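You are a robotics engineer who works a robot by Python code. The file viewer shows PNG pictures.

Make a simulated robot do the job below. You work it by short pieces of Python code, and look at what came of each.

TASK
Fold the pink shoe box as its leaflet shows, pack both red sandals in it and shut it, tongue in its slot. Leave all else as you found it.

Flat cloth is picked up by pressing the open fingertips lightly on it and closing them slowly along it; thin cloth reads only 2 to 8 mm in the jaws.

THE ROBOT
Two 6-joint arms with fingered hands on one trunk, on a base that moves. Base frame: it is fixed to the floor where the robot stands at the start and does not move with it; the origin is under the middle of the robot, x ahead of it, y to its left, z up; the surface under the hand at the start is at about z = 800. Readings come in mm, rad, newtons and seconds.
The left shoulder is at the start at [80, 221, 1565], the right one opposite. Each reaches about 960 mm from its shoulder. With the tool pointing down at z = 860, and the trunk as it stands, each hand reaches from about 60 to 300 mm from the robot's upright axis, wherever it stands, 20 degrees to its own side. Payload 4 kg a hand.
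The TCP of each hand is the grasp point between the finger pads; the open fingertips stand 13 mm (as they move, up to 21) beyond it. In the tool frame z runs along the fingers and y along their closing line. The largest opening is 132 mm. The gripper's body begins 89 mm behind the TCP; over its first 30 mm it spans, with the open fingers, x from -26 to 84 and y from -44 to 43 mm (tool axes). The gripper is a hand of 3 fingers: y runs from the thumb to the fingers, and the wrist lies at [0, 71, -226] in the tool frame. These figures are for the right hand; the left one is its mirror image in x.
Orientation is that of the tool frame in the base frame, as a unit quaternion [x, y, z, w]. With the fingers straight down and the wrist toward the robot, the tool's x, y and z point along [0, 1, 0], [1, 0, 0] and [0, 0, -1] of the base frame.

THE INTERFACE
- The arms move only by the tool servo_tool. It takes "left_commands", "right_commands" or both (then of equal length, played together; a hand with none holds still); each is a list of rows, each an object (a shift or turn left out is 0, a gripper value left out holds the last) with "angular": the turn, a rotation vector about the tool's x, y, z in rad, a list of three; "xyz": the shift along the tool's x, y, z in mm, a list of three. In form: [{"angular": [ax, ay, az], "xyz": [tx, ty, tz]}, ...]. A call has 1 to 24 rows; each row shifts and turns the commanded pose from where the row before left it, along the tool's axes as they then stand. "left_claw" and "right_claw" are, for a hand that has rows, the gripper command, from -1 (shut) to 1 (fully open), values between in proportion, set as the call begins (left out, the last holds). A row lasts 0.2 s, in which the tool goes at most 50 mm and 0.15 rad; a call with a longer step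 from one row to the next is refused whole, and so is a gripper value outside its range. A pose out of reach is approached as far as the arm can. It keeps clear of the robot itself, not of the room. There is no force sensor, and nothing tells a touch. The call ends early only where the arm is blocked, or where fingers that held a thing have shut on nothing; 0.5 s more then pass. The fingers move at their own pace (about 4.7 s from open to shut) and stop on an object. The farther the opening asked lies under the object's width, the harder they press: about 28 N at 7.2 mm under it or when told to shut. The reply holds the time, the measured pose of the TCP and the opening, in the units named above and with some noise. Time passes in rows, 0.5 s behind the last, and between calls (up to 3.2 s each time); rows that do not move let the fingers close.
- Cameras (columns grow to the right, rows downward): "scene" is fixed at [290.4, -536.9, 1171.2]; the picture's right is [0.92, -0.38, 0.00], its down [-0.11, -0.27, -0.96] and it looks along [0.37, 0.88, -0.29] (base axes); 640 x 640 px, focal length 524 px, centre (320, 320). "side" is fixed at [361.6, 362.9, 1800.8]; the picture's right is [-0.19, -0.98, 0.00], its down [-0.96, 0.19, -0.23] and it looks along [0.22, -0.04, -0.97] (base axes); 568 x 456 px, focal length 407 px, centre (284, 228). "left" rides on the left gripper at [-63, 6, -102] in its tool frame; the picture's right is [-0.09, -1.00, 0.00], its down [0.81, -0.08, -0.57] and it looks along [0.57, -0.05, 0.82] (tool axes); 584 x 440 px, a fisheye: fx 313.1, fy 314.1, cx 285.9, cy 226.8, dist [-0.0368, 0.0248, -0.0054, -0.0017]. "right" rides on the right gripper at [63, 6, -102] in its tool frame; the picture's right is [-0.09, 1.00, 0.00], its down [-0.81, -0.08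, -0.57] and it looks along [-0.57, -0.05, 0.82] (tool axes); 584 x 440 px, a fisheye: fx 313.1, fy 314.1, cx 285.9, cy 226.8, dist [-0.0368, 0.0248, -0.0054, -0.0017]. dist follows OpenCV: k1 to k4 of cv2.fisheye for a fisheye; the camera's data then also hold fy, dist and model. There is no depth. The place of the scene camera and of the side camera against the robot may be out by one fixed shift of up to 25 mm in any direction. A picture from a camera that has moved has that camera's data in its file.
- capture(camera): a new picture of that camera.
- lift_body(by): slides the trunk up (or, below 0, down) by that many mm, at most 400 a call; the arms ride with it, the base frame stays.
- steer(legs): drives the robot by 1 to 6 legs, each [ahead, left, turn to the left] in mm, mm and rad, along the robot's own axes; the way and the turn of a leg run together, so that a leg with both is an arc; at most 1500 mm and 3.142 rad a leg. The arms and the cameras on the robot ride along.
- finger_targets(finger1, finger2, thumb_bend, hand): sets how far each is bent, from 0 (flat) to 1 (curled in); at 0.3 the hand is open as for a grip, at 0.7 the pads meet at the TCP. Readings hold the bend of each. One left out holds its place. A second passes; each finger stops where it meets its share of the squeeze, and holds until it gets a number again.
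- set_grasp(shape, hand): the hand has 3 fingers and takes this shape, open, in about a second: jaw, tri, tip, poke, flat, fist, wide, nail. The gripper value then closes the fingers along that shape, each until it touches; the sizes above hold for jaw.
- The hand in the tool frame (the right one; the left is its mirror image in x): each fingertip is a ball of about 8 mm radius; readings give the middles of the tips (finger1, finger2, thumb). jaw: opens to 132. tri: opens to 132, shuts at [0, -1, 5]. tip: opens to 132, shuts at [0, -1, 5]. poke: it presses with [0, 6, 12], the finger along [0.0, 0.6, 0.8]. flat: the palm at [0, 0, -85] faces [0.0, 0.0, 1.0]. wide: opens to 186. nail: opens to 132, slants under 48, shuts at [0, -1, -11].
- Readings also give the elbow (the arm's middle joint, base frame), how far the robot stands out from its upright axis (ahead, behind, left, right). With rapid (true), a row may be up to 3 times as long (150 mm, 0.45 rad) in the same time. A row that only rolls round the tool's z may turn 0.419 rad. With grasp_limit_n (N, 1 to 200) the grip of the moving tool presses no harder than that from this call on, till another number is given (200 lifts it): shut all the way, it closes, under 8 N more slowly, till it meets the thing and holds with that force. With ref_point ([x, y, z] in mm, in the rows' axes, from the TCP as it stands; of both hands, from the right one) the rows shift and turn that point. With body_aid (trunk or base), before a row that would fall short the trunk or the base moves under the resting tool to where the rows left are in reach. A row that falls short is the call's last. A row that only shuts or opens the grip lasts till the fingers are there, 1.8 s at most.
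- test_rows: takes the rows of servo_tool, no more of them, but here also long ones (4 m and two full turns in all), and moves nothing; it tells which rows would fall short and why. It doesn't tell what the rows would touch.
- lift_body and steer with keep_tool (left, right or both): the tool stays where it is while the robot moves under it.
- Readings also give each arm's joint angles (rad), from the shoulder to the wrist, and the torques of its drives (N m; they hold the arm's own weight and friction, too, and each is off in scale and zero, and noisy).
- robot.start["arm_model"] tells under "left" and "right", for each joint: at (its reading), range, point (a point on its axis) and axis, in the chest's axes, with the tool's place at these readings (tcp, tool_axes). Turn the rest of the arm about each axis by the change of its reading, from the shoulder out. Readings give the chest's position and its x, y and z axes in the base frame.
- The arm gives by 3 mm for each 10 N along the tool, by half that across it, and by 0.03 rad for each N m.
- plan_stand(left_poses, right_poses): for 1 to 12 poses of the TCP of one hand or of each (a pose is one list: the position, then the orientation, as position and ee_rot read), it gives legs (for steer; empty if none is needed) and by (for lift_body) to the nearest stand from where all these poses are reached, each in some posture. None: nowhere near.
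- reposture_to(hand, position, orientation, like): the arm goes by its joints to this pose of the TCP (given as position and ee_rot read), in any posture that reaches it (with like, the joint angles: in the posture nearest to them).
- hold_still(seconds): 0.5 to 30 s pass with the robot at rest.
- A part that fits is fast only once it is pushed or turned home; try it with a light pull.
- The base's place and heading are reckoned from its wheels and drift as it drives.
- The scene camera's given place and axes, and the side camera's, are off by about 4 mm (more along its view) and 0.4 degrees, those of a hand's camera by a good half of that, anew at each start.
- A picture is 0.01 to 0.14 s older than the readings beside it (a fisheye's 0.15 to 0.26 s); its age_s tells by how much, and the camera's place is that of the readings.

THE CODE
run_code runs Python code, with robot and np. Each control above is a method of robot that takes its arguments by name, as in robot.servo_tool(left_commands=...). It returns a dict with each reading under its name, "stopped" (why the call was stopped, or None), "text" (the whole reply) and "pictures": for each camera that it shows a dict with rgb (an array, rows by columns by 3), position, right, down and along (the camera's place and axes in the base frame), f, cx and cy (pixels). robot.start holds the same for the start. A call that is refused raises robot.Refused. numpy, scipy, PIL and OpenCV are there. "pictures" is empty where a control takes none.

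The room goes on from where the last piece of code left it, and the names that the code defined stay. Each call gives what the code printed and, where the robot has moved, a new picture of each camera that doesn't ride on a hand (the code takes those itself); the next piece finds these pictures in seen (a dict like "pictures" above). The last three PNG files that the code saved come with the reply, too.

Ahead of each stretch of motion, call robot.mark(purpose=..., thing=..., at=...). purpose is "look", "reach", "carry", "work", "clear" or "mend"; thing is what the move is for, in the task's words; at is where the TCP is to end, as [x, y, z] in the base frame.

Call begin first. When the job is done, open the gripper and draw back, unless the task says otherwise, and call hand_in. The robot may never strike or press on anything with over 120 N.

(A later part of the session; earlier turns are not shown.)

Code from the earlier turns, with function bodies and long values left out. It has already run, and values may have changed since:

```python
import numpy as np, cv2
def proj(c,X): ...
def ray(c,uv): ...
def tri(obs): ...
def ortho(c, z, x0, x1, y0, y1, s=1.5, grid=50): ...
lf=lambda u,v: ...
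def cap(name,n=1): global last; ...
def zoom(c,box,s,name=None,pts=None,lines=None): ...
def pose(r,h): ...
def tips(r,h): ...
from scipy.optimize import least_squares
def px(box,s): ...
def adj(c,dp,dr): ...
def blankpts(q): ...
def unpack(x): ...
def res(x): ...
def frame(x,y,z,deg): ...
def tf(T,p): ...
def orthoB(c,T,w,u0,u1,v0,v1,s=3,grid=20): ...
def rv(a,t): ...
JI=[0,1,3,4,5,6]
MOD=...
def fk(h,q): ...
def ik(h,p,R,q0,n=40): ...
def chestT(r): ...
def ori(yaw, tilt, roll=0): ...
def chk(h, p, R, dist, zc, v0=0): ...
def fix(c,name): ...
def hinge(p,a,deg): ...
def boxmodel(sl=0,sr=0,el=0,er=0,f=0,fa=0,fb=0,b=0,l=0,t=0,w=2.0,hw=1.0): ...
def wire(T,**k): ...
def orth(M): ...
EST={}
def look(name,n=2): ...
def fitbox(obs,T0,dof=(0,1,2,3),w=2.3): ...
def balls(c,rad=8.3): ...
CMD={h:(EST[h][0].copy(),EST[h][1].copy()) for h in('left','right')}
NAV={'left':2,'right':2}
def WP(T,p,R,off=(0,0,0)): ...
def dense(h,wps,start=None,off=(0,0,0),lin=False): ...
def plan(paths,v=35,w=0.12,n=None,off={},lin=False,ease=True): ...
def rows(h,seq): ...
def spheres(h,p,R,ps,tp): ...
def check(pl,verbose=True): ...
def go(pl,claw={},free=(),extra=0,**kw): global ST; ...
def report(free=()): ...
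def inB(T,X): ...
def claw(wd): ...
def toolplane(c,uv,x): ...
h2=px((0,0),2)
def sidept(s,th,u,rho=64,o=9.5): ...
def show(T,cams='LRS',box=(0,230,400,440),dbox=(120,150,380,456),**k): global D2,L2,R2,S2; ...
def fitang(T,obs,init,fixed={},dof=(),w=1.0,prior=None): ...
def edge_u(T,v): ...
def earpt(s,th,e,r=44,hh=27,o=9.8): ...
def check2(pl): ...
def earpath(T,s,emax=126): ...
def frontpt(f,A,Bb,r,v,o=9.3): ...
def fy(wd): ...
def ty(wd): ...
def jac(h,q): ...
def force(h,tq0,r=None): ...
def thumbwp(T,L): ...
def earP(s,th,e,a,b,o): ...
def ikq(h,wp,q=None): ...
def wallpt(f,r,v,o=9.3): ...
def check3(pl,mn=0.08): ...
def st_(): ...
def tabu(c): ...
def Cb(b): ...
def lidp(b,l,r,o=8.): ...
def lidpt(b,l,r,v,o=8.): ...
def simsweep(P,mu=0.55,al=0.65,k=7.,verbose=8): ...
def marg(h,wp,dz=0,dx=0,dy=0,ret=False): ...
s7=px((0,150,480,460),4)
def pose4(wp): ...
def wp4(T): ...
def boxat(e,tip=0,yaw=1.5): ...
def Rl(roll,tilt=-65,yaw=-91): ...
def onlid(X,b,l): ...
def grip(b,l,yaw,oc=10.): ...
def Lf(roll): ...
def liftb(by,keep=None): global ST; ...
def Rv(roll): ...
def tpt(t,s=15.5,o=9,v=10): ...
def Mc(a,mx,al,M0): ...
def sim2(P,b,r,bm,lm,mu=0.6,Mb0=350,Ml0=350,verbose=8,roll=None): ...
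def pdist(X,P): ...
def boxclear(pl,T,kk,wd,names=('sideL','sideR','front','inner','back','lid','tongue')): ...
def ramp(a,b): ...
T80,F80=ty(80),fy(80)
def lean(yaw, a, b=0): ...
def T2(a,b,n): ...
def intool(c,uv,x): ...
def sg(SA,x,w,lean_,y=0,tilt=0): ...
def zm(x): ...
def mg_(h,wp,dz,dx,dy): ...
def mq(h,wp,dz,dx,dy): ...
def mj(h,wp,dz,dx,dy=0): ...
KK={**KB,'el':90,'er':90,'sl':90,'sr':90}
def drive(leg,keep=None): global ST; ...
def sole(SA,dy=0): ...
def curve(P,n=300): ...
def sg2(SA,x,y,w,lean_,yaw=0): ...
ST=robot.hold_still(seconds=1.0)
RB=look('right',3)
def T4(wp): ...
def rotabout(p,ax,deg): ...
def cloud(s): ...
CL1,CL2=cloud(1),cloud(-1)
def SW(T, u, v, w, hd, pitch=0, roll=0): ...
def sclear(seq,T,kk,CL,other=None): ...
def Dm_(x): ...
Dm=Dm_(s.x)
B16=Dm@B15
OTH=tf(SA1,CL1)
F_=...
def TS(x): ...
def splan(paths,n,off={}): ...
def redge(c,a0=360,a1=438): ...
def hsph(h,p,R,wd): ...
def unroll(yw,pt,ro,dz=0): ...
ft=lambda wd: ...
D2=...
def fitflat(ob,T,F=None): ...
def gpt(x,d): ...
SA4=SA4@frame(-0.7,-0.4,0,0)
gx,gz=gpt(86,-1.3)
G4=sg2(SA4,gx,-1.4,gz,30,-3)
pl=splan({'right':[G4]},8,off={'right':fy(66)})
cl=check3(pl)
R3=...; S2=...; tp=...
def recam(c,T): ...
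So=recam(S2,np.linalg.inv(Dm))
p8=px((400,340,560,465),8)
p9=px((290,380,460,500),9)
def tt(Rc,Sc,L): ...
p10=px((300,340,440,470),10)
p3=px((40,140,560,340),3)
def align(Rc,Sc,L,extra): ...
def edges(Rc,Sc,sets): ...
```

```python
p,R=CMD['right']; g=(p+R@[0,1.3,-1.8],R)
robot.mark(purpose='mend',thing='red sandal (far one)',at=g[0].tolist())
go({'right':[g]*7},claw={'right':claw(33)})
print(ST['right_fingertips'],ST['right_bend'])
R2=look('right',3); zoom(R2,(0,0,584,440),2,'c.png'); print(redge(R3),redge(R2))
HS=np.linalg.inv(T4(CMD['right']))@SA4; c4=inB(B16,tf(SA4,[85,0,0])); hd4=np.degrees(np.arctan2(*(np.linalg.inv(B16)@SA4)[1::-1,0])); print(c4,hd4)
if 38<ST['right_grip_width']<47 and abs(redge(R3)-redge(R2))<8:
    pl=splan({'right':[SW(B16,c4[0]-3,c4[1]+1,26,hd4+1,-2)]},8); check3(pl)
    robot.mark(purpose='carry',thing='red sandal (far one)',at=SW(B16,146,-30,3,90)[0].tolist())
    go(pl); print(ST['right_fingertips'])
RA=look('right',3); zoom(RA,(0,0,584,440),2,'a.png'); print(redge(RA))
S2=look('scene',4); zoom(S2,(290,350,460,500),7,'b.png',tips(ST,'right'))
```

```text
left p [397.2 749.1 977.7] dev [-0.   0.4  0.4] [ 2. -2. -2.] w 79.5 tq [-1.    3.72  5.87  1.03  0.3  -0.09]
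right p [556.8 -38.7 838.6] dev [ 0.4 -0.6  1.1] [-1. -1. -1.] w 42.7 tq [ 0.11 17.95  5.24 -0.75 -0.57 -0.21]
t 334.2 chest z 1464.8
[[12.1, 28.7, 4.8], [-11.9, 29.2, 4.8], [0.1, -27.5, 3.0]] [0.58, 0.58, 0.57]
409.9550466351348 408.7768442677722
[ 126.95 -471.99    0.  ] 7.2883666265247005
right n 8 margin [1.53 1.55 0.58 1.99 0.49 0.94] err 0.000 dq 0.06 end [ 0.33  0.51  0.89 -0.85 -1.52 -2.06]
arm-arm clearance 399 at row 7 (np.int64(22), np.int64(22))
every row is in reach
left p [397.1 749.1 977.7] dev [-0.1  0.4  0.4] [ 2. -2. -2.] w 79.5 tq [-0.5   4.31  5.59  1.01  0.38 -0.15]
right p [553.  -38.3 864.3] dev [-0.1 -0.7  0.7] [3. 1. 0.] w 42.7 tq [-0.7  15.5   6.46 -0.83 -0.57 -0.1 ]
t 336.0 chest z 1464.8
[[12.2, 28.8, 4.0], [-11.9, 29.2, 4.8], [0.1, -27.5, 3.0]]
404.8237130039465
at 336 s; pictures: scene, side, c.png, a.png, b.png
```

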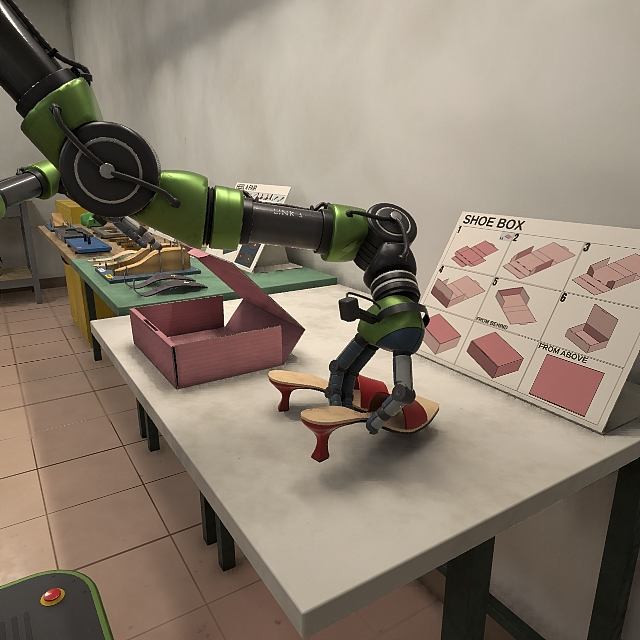

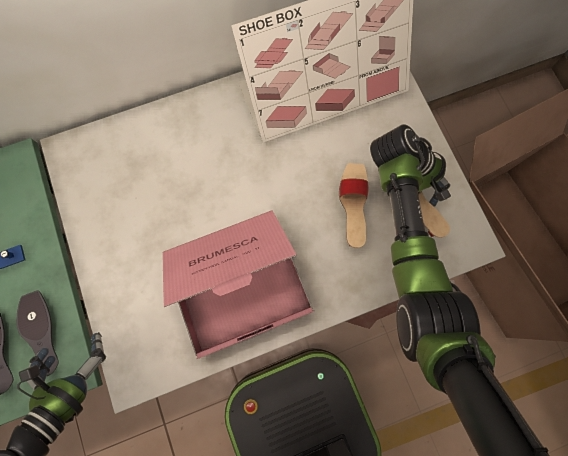

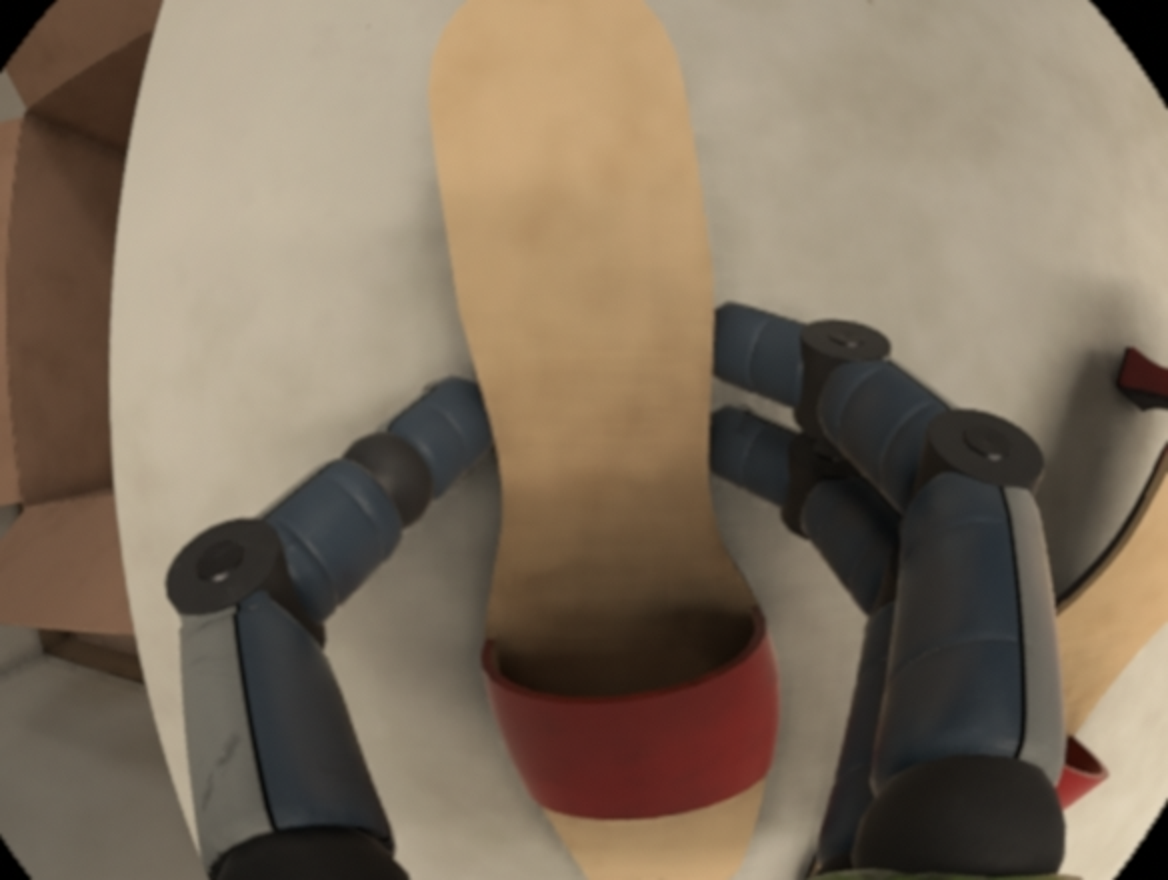

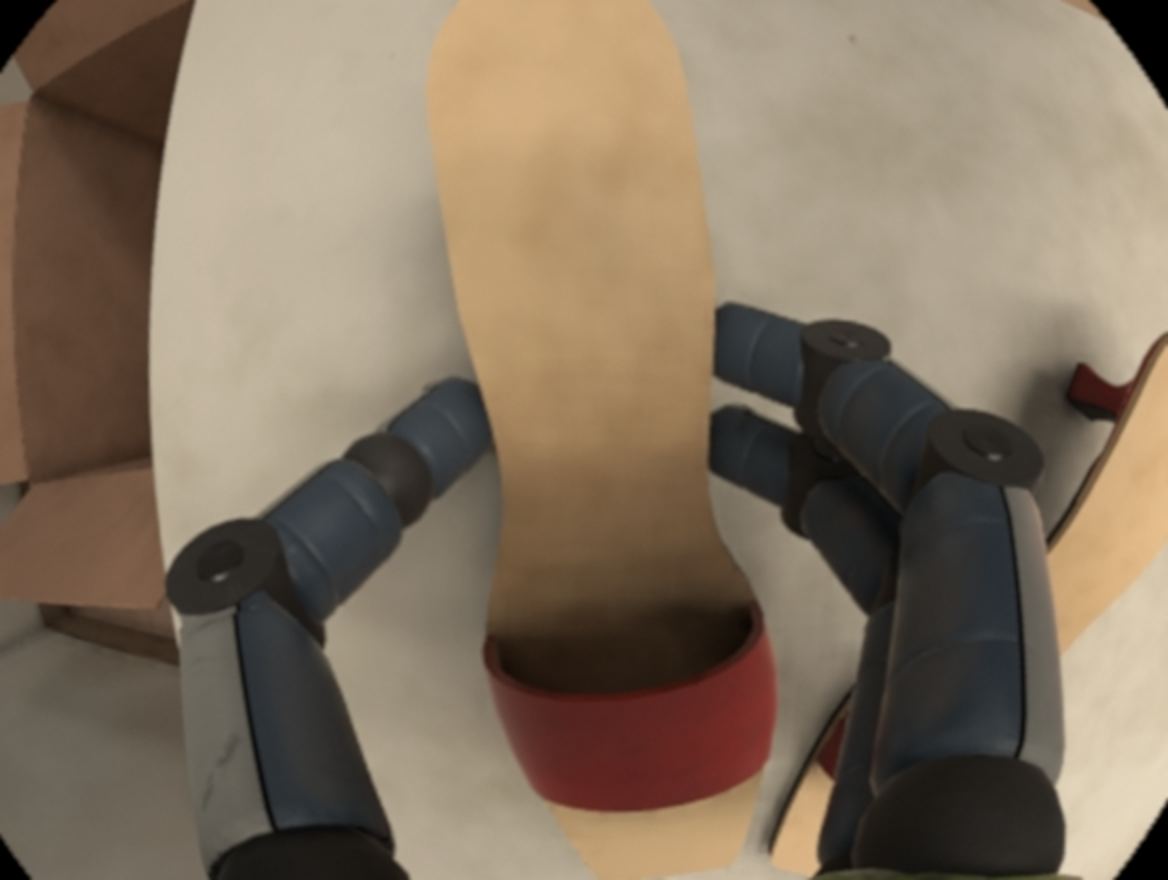

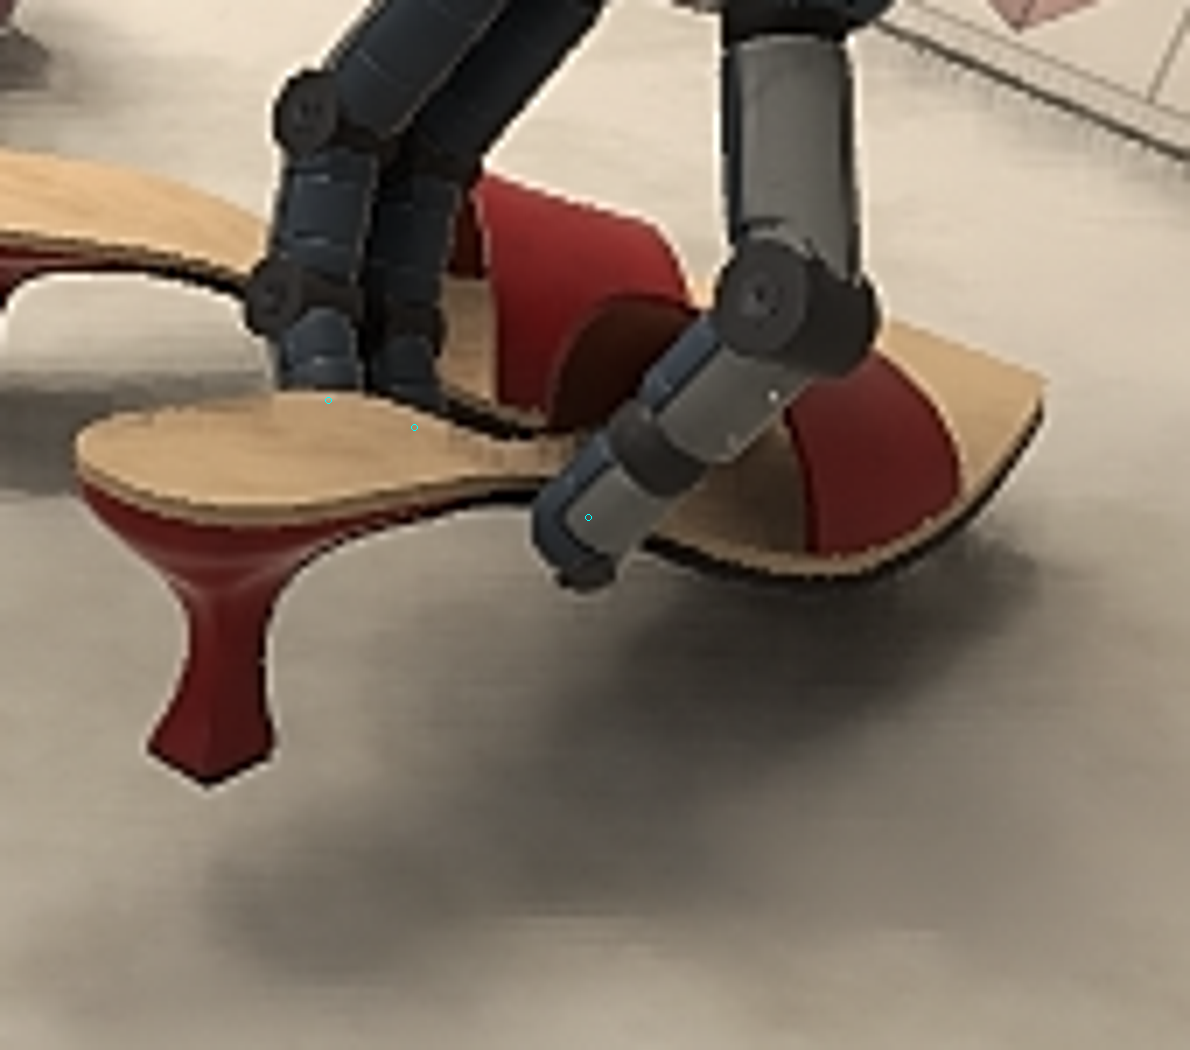

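```python
HS=HS@rotabout((85,0,32),'y',1.7)
RLid=ori(90,0,-42)
wl=[WP(B16,(88,190,166),RLid,T80),WP(B16,(92,128,160),RLid,T80),WP(B16,lidpt(50,85,170,120,-13),RLid,T80)]
la=splan({'left':wl},13)['left']
sv=CMD['left']; CMD['left']=la[-1]
lb=splan({'left':[WP(B16,lidpt(46,81,171,120,-9),RLid,T80),WP(B16,lidpt(41.5,76.5,172,120,-9),RLid,T80)]},9)['left']; CMD['left']=sv
ra=splan({'right':[SW(B16,108,-458,68,17,-2),SW(B16,72,-390,88,46,-1),SW(B16,54,-285,90,74,0)]},22)['right']
pl={'left':la+lb,'right':ra}
cl=check3(pl); sclear(ra,B16,KK,CL2,OTH); boxclear(pl,B16,KK,{'left':80,'right':42})
print([round(np.linalg.norm(r['xyz'])) for r in rows('right',ra)],[round(np.linalg.norm(r['xyz'])) for r in rows('left',la+lb)])
X,r=hsph('left',*la[-1],80); print((onlid(inB(B16,X),50,85)[[0,21,22,23,24,25]]).round())
```

```text
left n 22 margin [1.27 0.78 0.42 1.87 0.37 1.71] err 0.000 dq 0.10 end [ 0.02 -0.14  2.06  0.76 -1.31  1.29]
right n 22 margin [1.53 0.99 0.62 2.01 0.44 0.2 ] err 0.000 dq 0.11 end [-0.16 -0.17  1.95 -0.72 -1.32 -2.8 ]
arm-arm clearance 223 at row 21 (np.int64(0), np.int64(18))
every row is in reach
sandal 37oh 37oh 37oh 38oh 40oh 44oh 44oh 38oh 40oh 40oh 37oh 33oh 32oh 33oh 33oh 35oh 34oh 29sR 23sR 20sR 19sR 18sR
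left 126ld22 121ld22 111ld22 96ld22 77ld22 56ld22 39ld22 31ld22 28ld22 16ld22 6ld22 1ld22 0ld22 0ld22 -4ld22 -7ld22 2ld22 13ld22 23ld22 30ld22 33ld22 34ld22
right 222ld10 222ld10 221ld10 219ld10 216ld10 210ld10 199ld10 183ld10 165ld10 148ld10 132ld10 118ld10 107ld10 101ld10 97ld10 84ld7 73ld7 65ld7 59ld7 56ld7 55ld7 54ld7
[1, 3, 5, 8, 11, 13, 13, 13, 16, 17, 18, 18, 19, 18, 17, 14, 12, 9, 7, 4, 2, 1] [1, 5, 11, 16, 22, 25, 26, 25, 21, 16, 11, 5, 1, 1, 4, 7, 10, 11, 10, 7, 4, 1]
[[284. 151.  -7.]
 [170. 120. -13.]
 [190. 111. -12.]
 [208. 111. -11.]
 [225. 111. -10.]
 [243. 128.  -9.]]
at 336 s; pictures: scene, side
```

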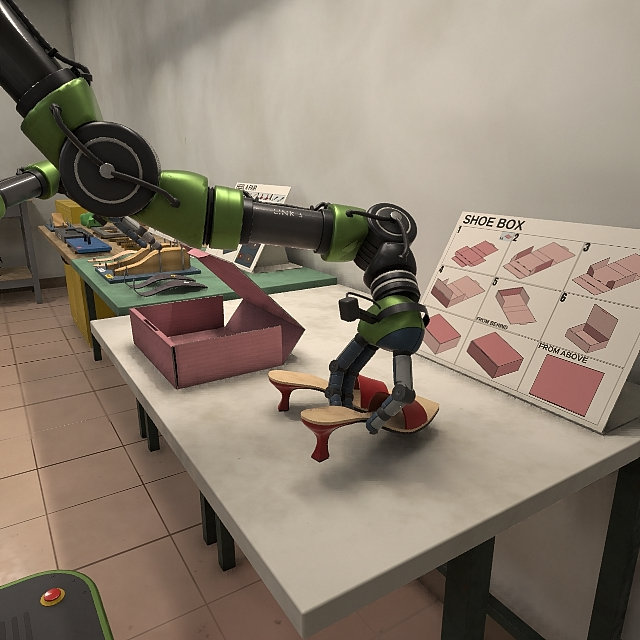

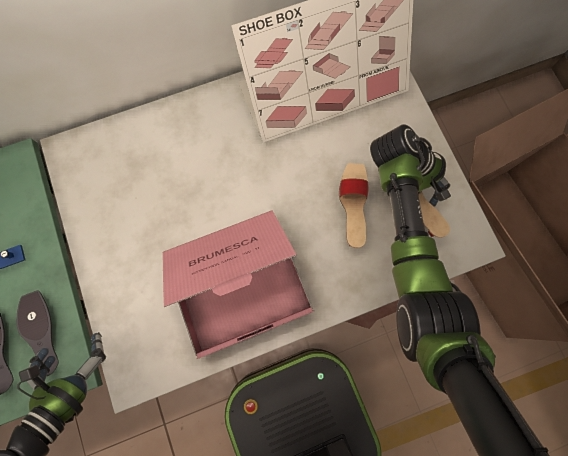

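```python
RLid=ori(90,0,-45)
wl=[WP(B16,(88,190,166),RLid,T80),WP(B16,(94,128,159),RLid,T80),WP(B16,lidpt(50,85,171,120,-14),RLid,T80)]
la=splan({'left':wl},13)['left']
sv=CMD['left']; CMD['left']=la[-1]
lb=splan({'left':[WP(B16,lidpt(46,81,172,120,-9),RLid,T80),WP(B16,lidpt(41.5,76.5,173,120,-9),RLid,T80)]},9)['left']; CMD['left']=sv
ra=splan({'right':[SW(B16,108,-458,68,15,-2),SW(B16,74,-385,88,38,-1),SW(B16,56,-262,90,62,0)]},22)['right']
sv=CMD['right']; CMD['right']=ra[-1]
rb=splan({'right':[SW(B16,55,-140,89,77,0),SW(B16,64,-40,86,89,0),SW(B16,70,-31,66,90,0),SW(B16,100,-31,22,90,0)]},22)['right']; CMD['right']=sv
K2={**KK,'b':41.5,'l':76.5}
print([marg('right',w) for w in rb]); sclear(rb,B16,K2,CL2); boxclear({'right':rb},B16,K2,{'right':42}); check({'left':la+lb+[lb[-1]]*22,'right':ra+rb})
pl={'left':la+lb,'right':ra}
cl=check3(pl,0.25); sclear(ra,B16,KK,CL2,OTH)
if cl>30:
    robot.mark(purpose='carry',thing='red sandal (far one)',at=SW(B16,146,-30,3,90)[0].tolist())
    go(pl); print(ST['right_fingertips'])
    show(None,'RSD',box=(0,150,480,460)); print(redge(R2))
```

```text
[' 0.40/5', ' 0.40/5', ' 0.40/5', ' 0.41/5', ' 0.41/5', ' 0.42/5', ' 0.43/5', ' 0.44/5', ' 0.44/5', ' 0.45/5', ' 0.45/4', ' 0.45/4', ' 0.46/4', ' 0.47/5', ' 0.49/5', ' 0.52/5', ' 0.54/5', ' 0.56/5', ' 0.57/5', ' 0.57/5', ' 0.58/5', ' 0.58/5']
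sandal 15sR 15sR 14sR 13sR 12sR 12sR 12sR 13sR 15sR 27sR 35ir 14sR 10sR 20sR 26sL 24sL 23sL 21sR 19sR 18sR 18sR 18sR
right 66ld6 65ld6 63ld6 60ld6 57ld6 55ld2 50ld0 41sR16 32sR16 33sR16 39ir16 33te0 33te0 33te0 33te0 25ir17 25ir17 30ir18 33ir18 35ir19 36ir19 36te8
left n 44 margin [1.27 0.75 0.43 1.87 0.37 1.77] err 0.000 dq 0.10 end [ 0.02 -0.17  2.07  0.78 -1.25  1.23]
right n 44 margin [1.1  1.08 0.7  2.01 0.43 0.4 ] err 0.000 dq 0.10 end [-0.72  0.16  1.39 -0.84 -1.35 -2.42]
arm-arm clearance -6 at row 43 (np.int64(0), np.int64(18))
left n 22 margin [1.27 0.75 0.43 1.87 0.37 1.77] err 0.000 dq 0.10 end [ 0.02 -0.17  2.07  0.78 -1.25  1.23]
right n 22 margin [1.53 1.08 0.71 2.01 0.43 0.4 ] err 0.000 dq 0.10 end [-0.23 -0.07  1.86 -0.81 -1.5  -2.6 ]
arm-arm clearance 190 at row 21 (np.int64(0), np.int64(18))
every row is in reach
sandal 37oh 37oh 37oh 39oh 42oh 47oh 46oh 40oh 39oh 41oh 37oh 33oh 32oh 33oh 35oh 36oh 27sR 19sR 16sR 16sR 15sR 15sR
left p [ 486.1  599.9 1003.3] dev [-2.   0.3 -0.4] [ 6. -0. -4.] w 79.5 tq [-1.16  4.49  6.16  0.65  0.71 -0.07]
right p [451.  159.8 927.9] dev [0.5 0.7 0.3] [-4. -3. -0.] w 42.6 tq [ 0.17  6.39  7.27 -0.74 -0.11  0.01]
t 341.4 chest z 1464.1
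[[11.8, 29.0, 5.1], [-11.9, 29.2, 4.8], [-0.1, -28.1, 3.9]]
404.45825309971974
at 341 s; pictures: scene, side, a.png, b.png, c.png
```

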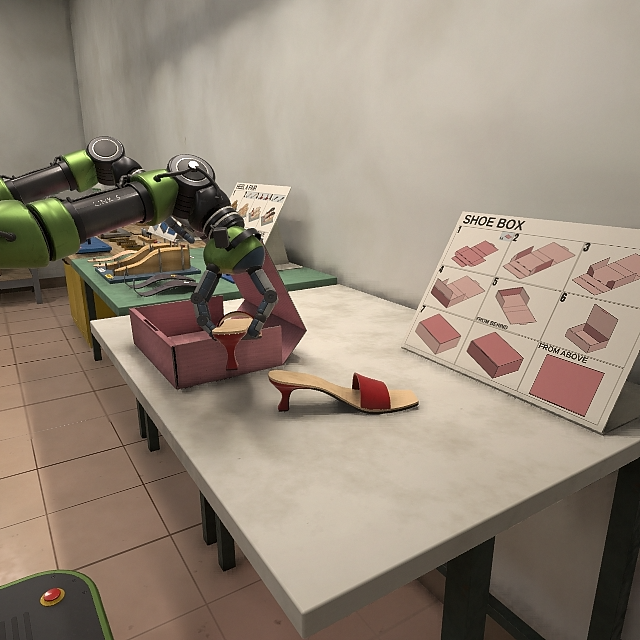

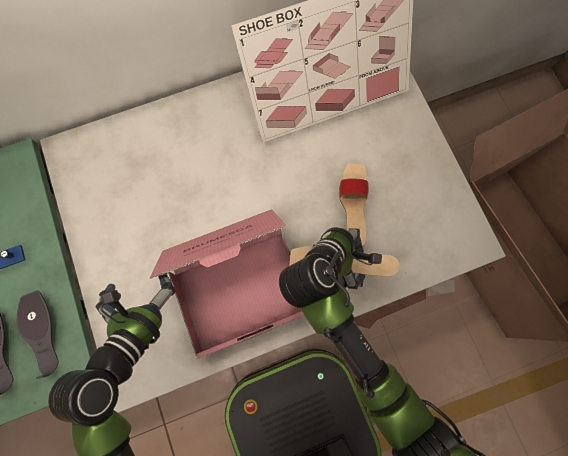

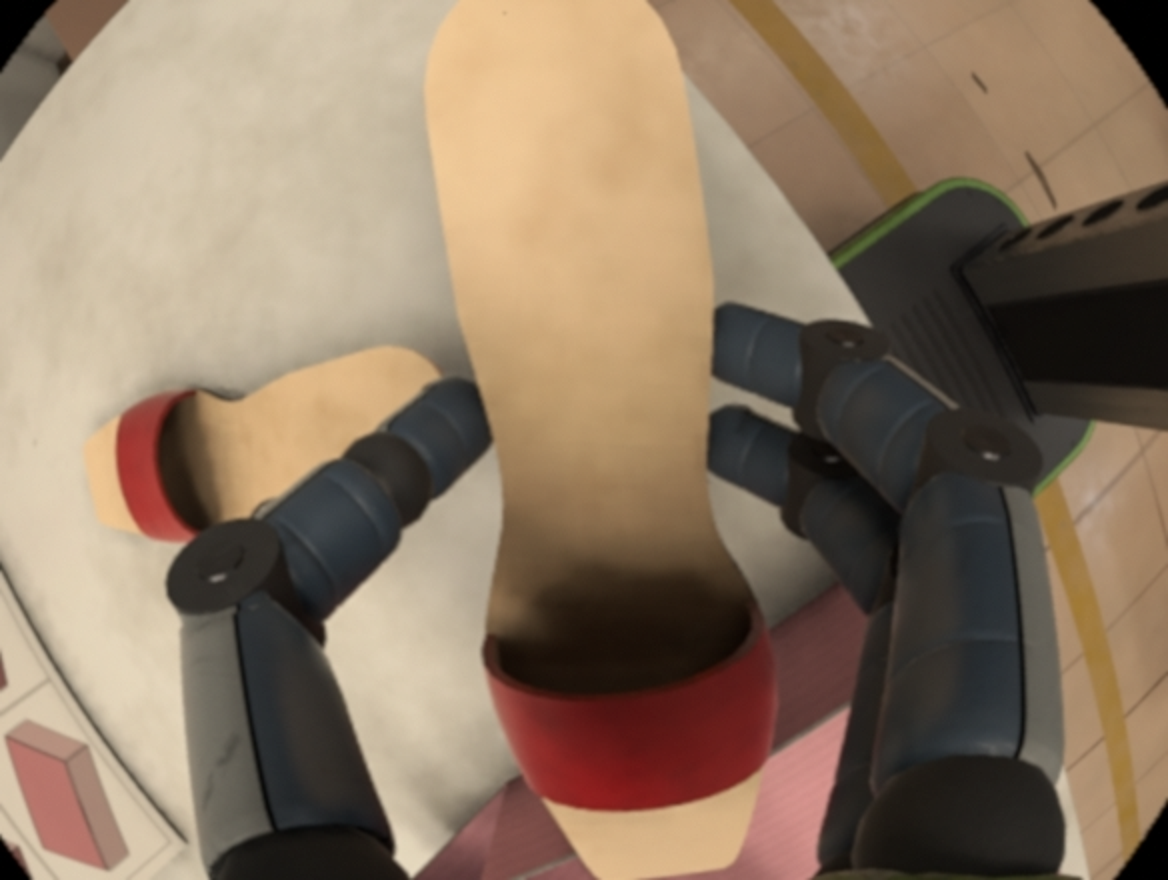

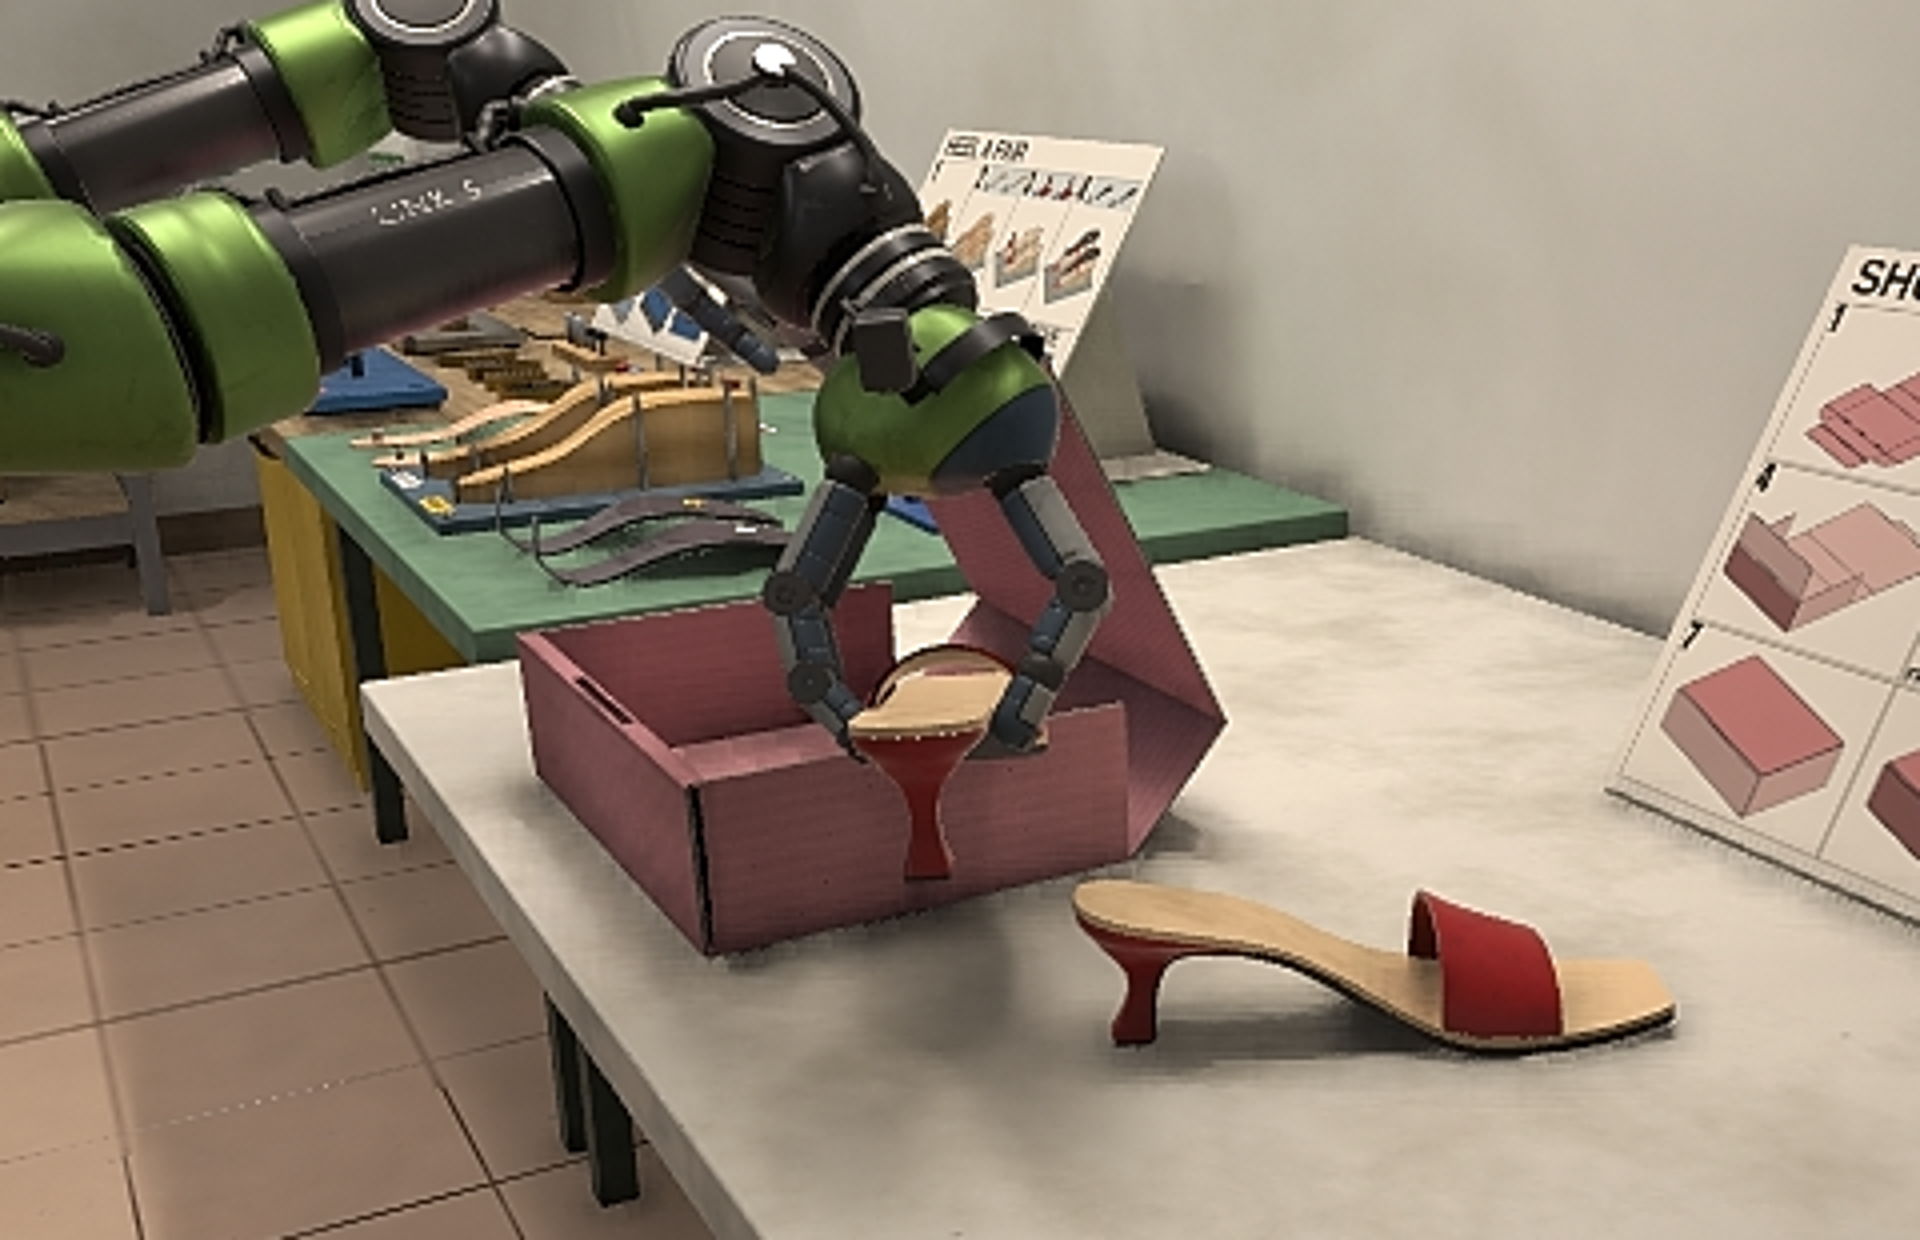

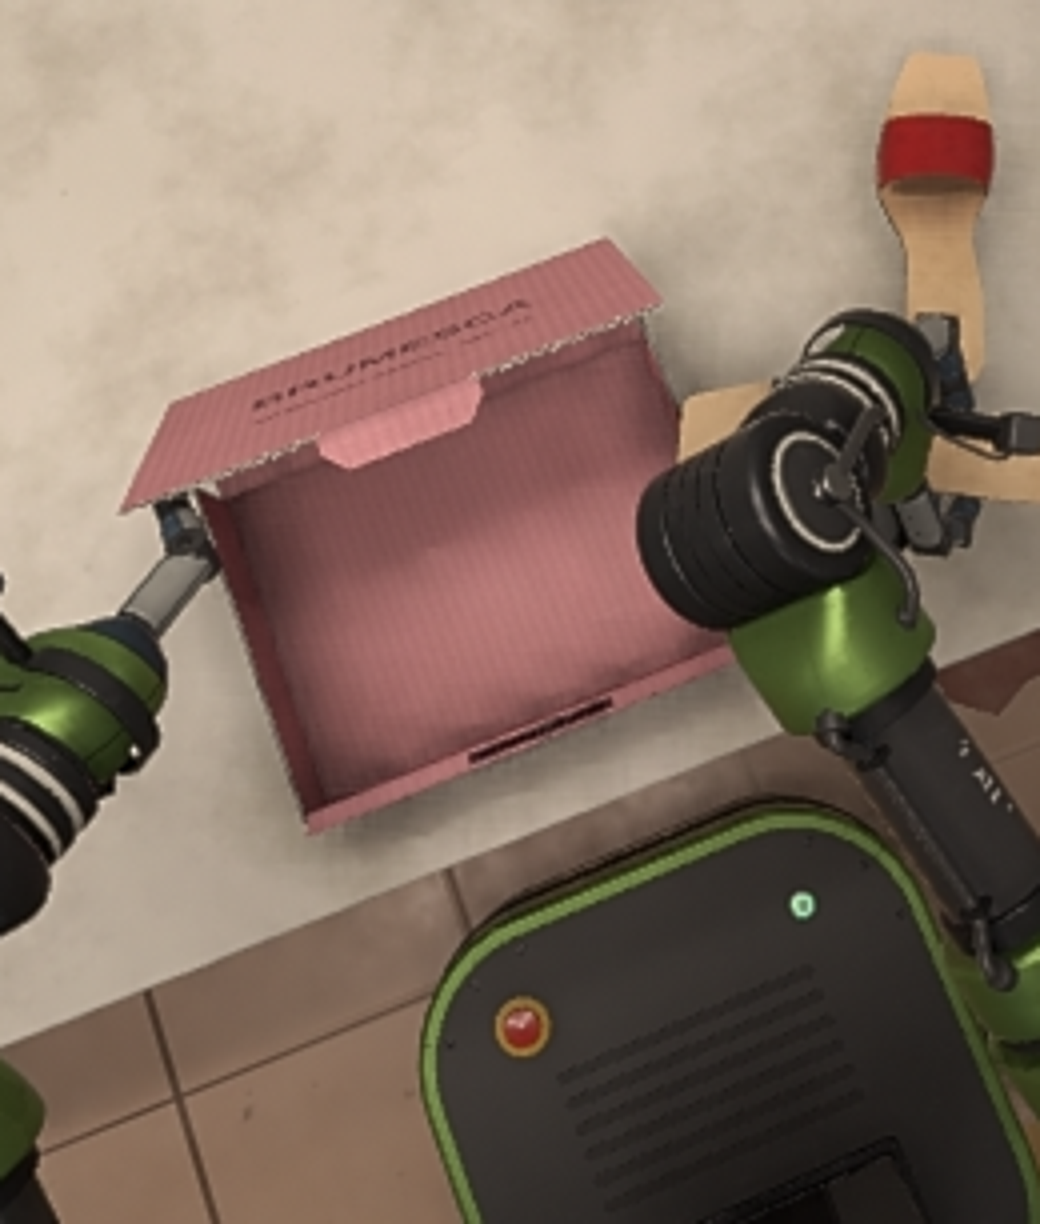

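```python
d8=px((120,150,380,456),4)
ob=[(S2,'back',3,s7(1226,721)),(S2,'base',1,s7(1131,856)),(S2,'base',0,s7(708,953)),(S2,'base',3,s7(538,773)),(D2,'back',3,d8(609,237)),(D2,'back',2,d8(170,402)),(D2,'lid',2,d8(121,512)),(D2,'lid',3,d8(663,305))]
k,B17=fitang(B16,ob,dict(b=48,l=70),fixed=dict(sl=91,sr=91,el=90,er=90,f=87,fa=90,fb=90,t=57),dof=(0,1,3))
K2={**KK,**k}; print(np.linalg.inv(B16)@B17); print(onlid(inB(B17,tips(ST,'left')[2]),K2['b'],K2['l']))
def aclear(wl_,wr_):
    Tc=chestT(ST); Ti=np.linalg.inv(Tc); S={}; m={}
    for h,(p,R) in(('left',wl_),('right',wr_)):
        q,e=ik(h,tf(Ti,p),Ti[:3,:3]@R,np.array(ST[h+'_joint angles'])[JI],n=40); S[h]=spheres(h,p,R,tf(Tc,fk(h,q)[2]),ST[h+'_fingertips']); m[h]=np.minimum(q-MOD[h]['rng'][:,0],MOD[h]['rng'][:,1]-q).min()
    a,b=S['left'],S['right']; c=np.linalg.norm(a[0][:,None]-b[0][None],axis=2)-a[1][:,None]-b[1][None]; i=np.unravel_index(c.argmin(),c.shape)
    return '%4d(%2d,%2d)m%.2f'%(c.min(),i[0],i[1],m['left'])
PT=lidpt(K2['b'],K2['l'],178,124,-9)
for yw,tl,ro in((90,0,-45),(90,-15,-45),(90,-30,-45),(90,-15,-35),(90,-30,-35),(75,-15,-40),(60,-15,-40),(105,-30,-40),(90,-45,-40)):
    wl_=WP(B17,PT,ori(yw,tl,ro),T80)
    print(yw,tl,ro,[aclear(wl_,SW(B17,u,-41,w,90)) for u,w in((64,86),(100,22),(144,3))],inB(B17,wl_[0]+wl_[1]@[0,0,-112]).round())
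boxclear({'right':[SW(B17,u,-41,w,90) for u,w in((64,86),(100,22),(130,8),(144,3),(150,3))]},B17,K2,{'right':50})
```

```text
{'b': 47.5, 'l': 69.1, 'sl': 91.0, 'sr': 91.0, 'el': 90.0, 'er': 90.0, 'f': 87.0, 'fa': 90.0, 'fb': 90.0, 't': 57.0} [352.85 407.44 800.     9.53] res [ 0.5  0.2  0.6  0.3 -0.4  0.6  0.4 -0.2 -0.4  0.4  0.3  0.3 -0.7  0.3  0.2 -0.1]
[[ 1.   -0.    0.    0.58]
 [ 0.    1.    0.    1.21]
 [ 0.    0.    1.    0.  ]
 [ 0.    0.    0.    1.  ]]
[[165.66 118.32 -12.41]]
90 0 -45 ['  23( 0,18)m0.46', '   6( 0,18)m0.46', '  -1(16,18)m0.46'] [ 82. 173. 295.]
90 -15 -45 ['  54( 0,18)m0.54', '  33( 0,18)m0.54', '   8(16,18)m0.54'] [ 93. 201. 284.]
90 -30 -45 ['  85( 0,18)m0.35', '  51(16,18)m0.35', '  19(16,18)m0.35'] [110. 224. 267.]
90 -15 -35 ['  60( 0,18)m0.43', '  42( 0,18)m0.43', '  13(16,18)m0.43'] [107. 201. 295.]
90 -30 -35 ['  89( 0,18)m0.30', '  55(16,18)m0.30', '  22(16,18)m0.30'] [120. 224. 275.]
75 -15 -40 ['  81( 0,18)m0.24', '  51(16,18)m0.24', '  18(16,18)m0.24'] [122. 215. 289.]
60 -15 -40 ['  94(14, 0)m0.02', '  60(16,18)m0.02', '  25(15,18)m0.02'] [147. 223. 289.]
105 -30 -40 ['  61( 0,18)m0.61', '  36( 0,18)m0.61', '  11(16,18)m0.61'] [ 90. 208. 271.]
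90 -45 -40 ['  94(14, 0)m0.16', '  64(16,18)m0.16', '  27(15,18)m0.16'] [133. 241. 250.]
right 35te0 36ir19 24te8 16ld0 11ld0
at 341 s; pictures: none, as the robot has not moved
```

```python
K3={**K2,'b':47,'l':68}
wl=[WP(B17,lidpt(47,68,173,122,-12),ori(90,-28,-43),T80)]
ra=splan({'right':[SW(B17,56,-140,91,77,0),SW(B17,64,-38,88,89,0),SW(B17,72,-32,64,90,0),SW(B17,112,-36,16,90,0)]},24)['right']
la=splan({'left':wl},12)['left']; la+=[la[-1]]*12
pl={'left':la,'right':ra}; cl=check3(pl,0.25); sclear(ra,B17,K3,CL2); boxclear(pl,B17,K3,{'left':80,'right':42})
if cl>20:
    robot.mark(purpose='carry',thing='red sandal (far one)',at=SW(B17,146,-37,3,90)[0].tolist())
    go(pl); print(ST['right_fingertips'])
    show(None,'RSD',box=(0,150,480,460)); print(redge(R2))
```

```text
left n 24 margin [1.6  0.99 0.5  1.56 0.38 1.77] err 0.000 dq 0.08 end [ 0.27  0.02  1.73  1.3  -1.63  0.96]
right n 24 margin [1.1  1.08 0.71 2.03 0.45 0.4 ] err 0.000 dq 0.07 end [-0.69  0.19  1.34 -0.84 -1.31 -2.43]
arm-arm clearance 41 at row 23 (np.int64(16), np.int64(18))
every row is in reach
sandal 15sR 15sR 14sR 14sR 13sR 13sR 13sR 13sR 14sR 20sR 33sR 30sR 13sR 12sR 24sR 26sL 26sL 24sR 17sR 14sR 14sR 13sR 13sR 13sR
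left 7ld21 7ld21 7ld21 6ld21 6ld21 5ld21 5ld21 4ld21 4ld21 4ld21 4ld21 4ld21 4ld21 4ld21 4ld21 4ld21 4ld21 4ld21 4ld21 4ld21 4ld21 4ld21 4ld21 4ld21
right 73ld8 72ld8 71ld2 68ld2 64ld2 60ld2 57ld0 49sR16 38sR16 32sR16 37sR16 42ir16 37te0 38te0 39te0 35ir17 27ir17 29ir17 35ir18 39ir19 39te8 38te8 37te8 37te8
left p [503.1 602.6 996. ] dev [-0.7  0.3  0.8] [ 0. -3. -3.] w 79.6 tq [-0.36  7.88  5.72  1.28  0.3  -0.14]
right p [466.3 393.5 853.5] dev [-2.3  0.5 -0.1] [-1. -3. -3.] w 42.3 tq [ 1.49 11.96  7.06 -0.84  0.05 -0.11]
t 346.9 chest z 1464.1
[[11.8, 29.0, 5.1], [-11.9, 29.2, 4.8], [-0.1, -28.1, 3.9]]
404.5325981743691
at 347 s; pictures: scene, side, a.png, b.png, c.png
```

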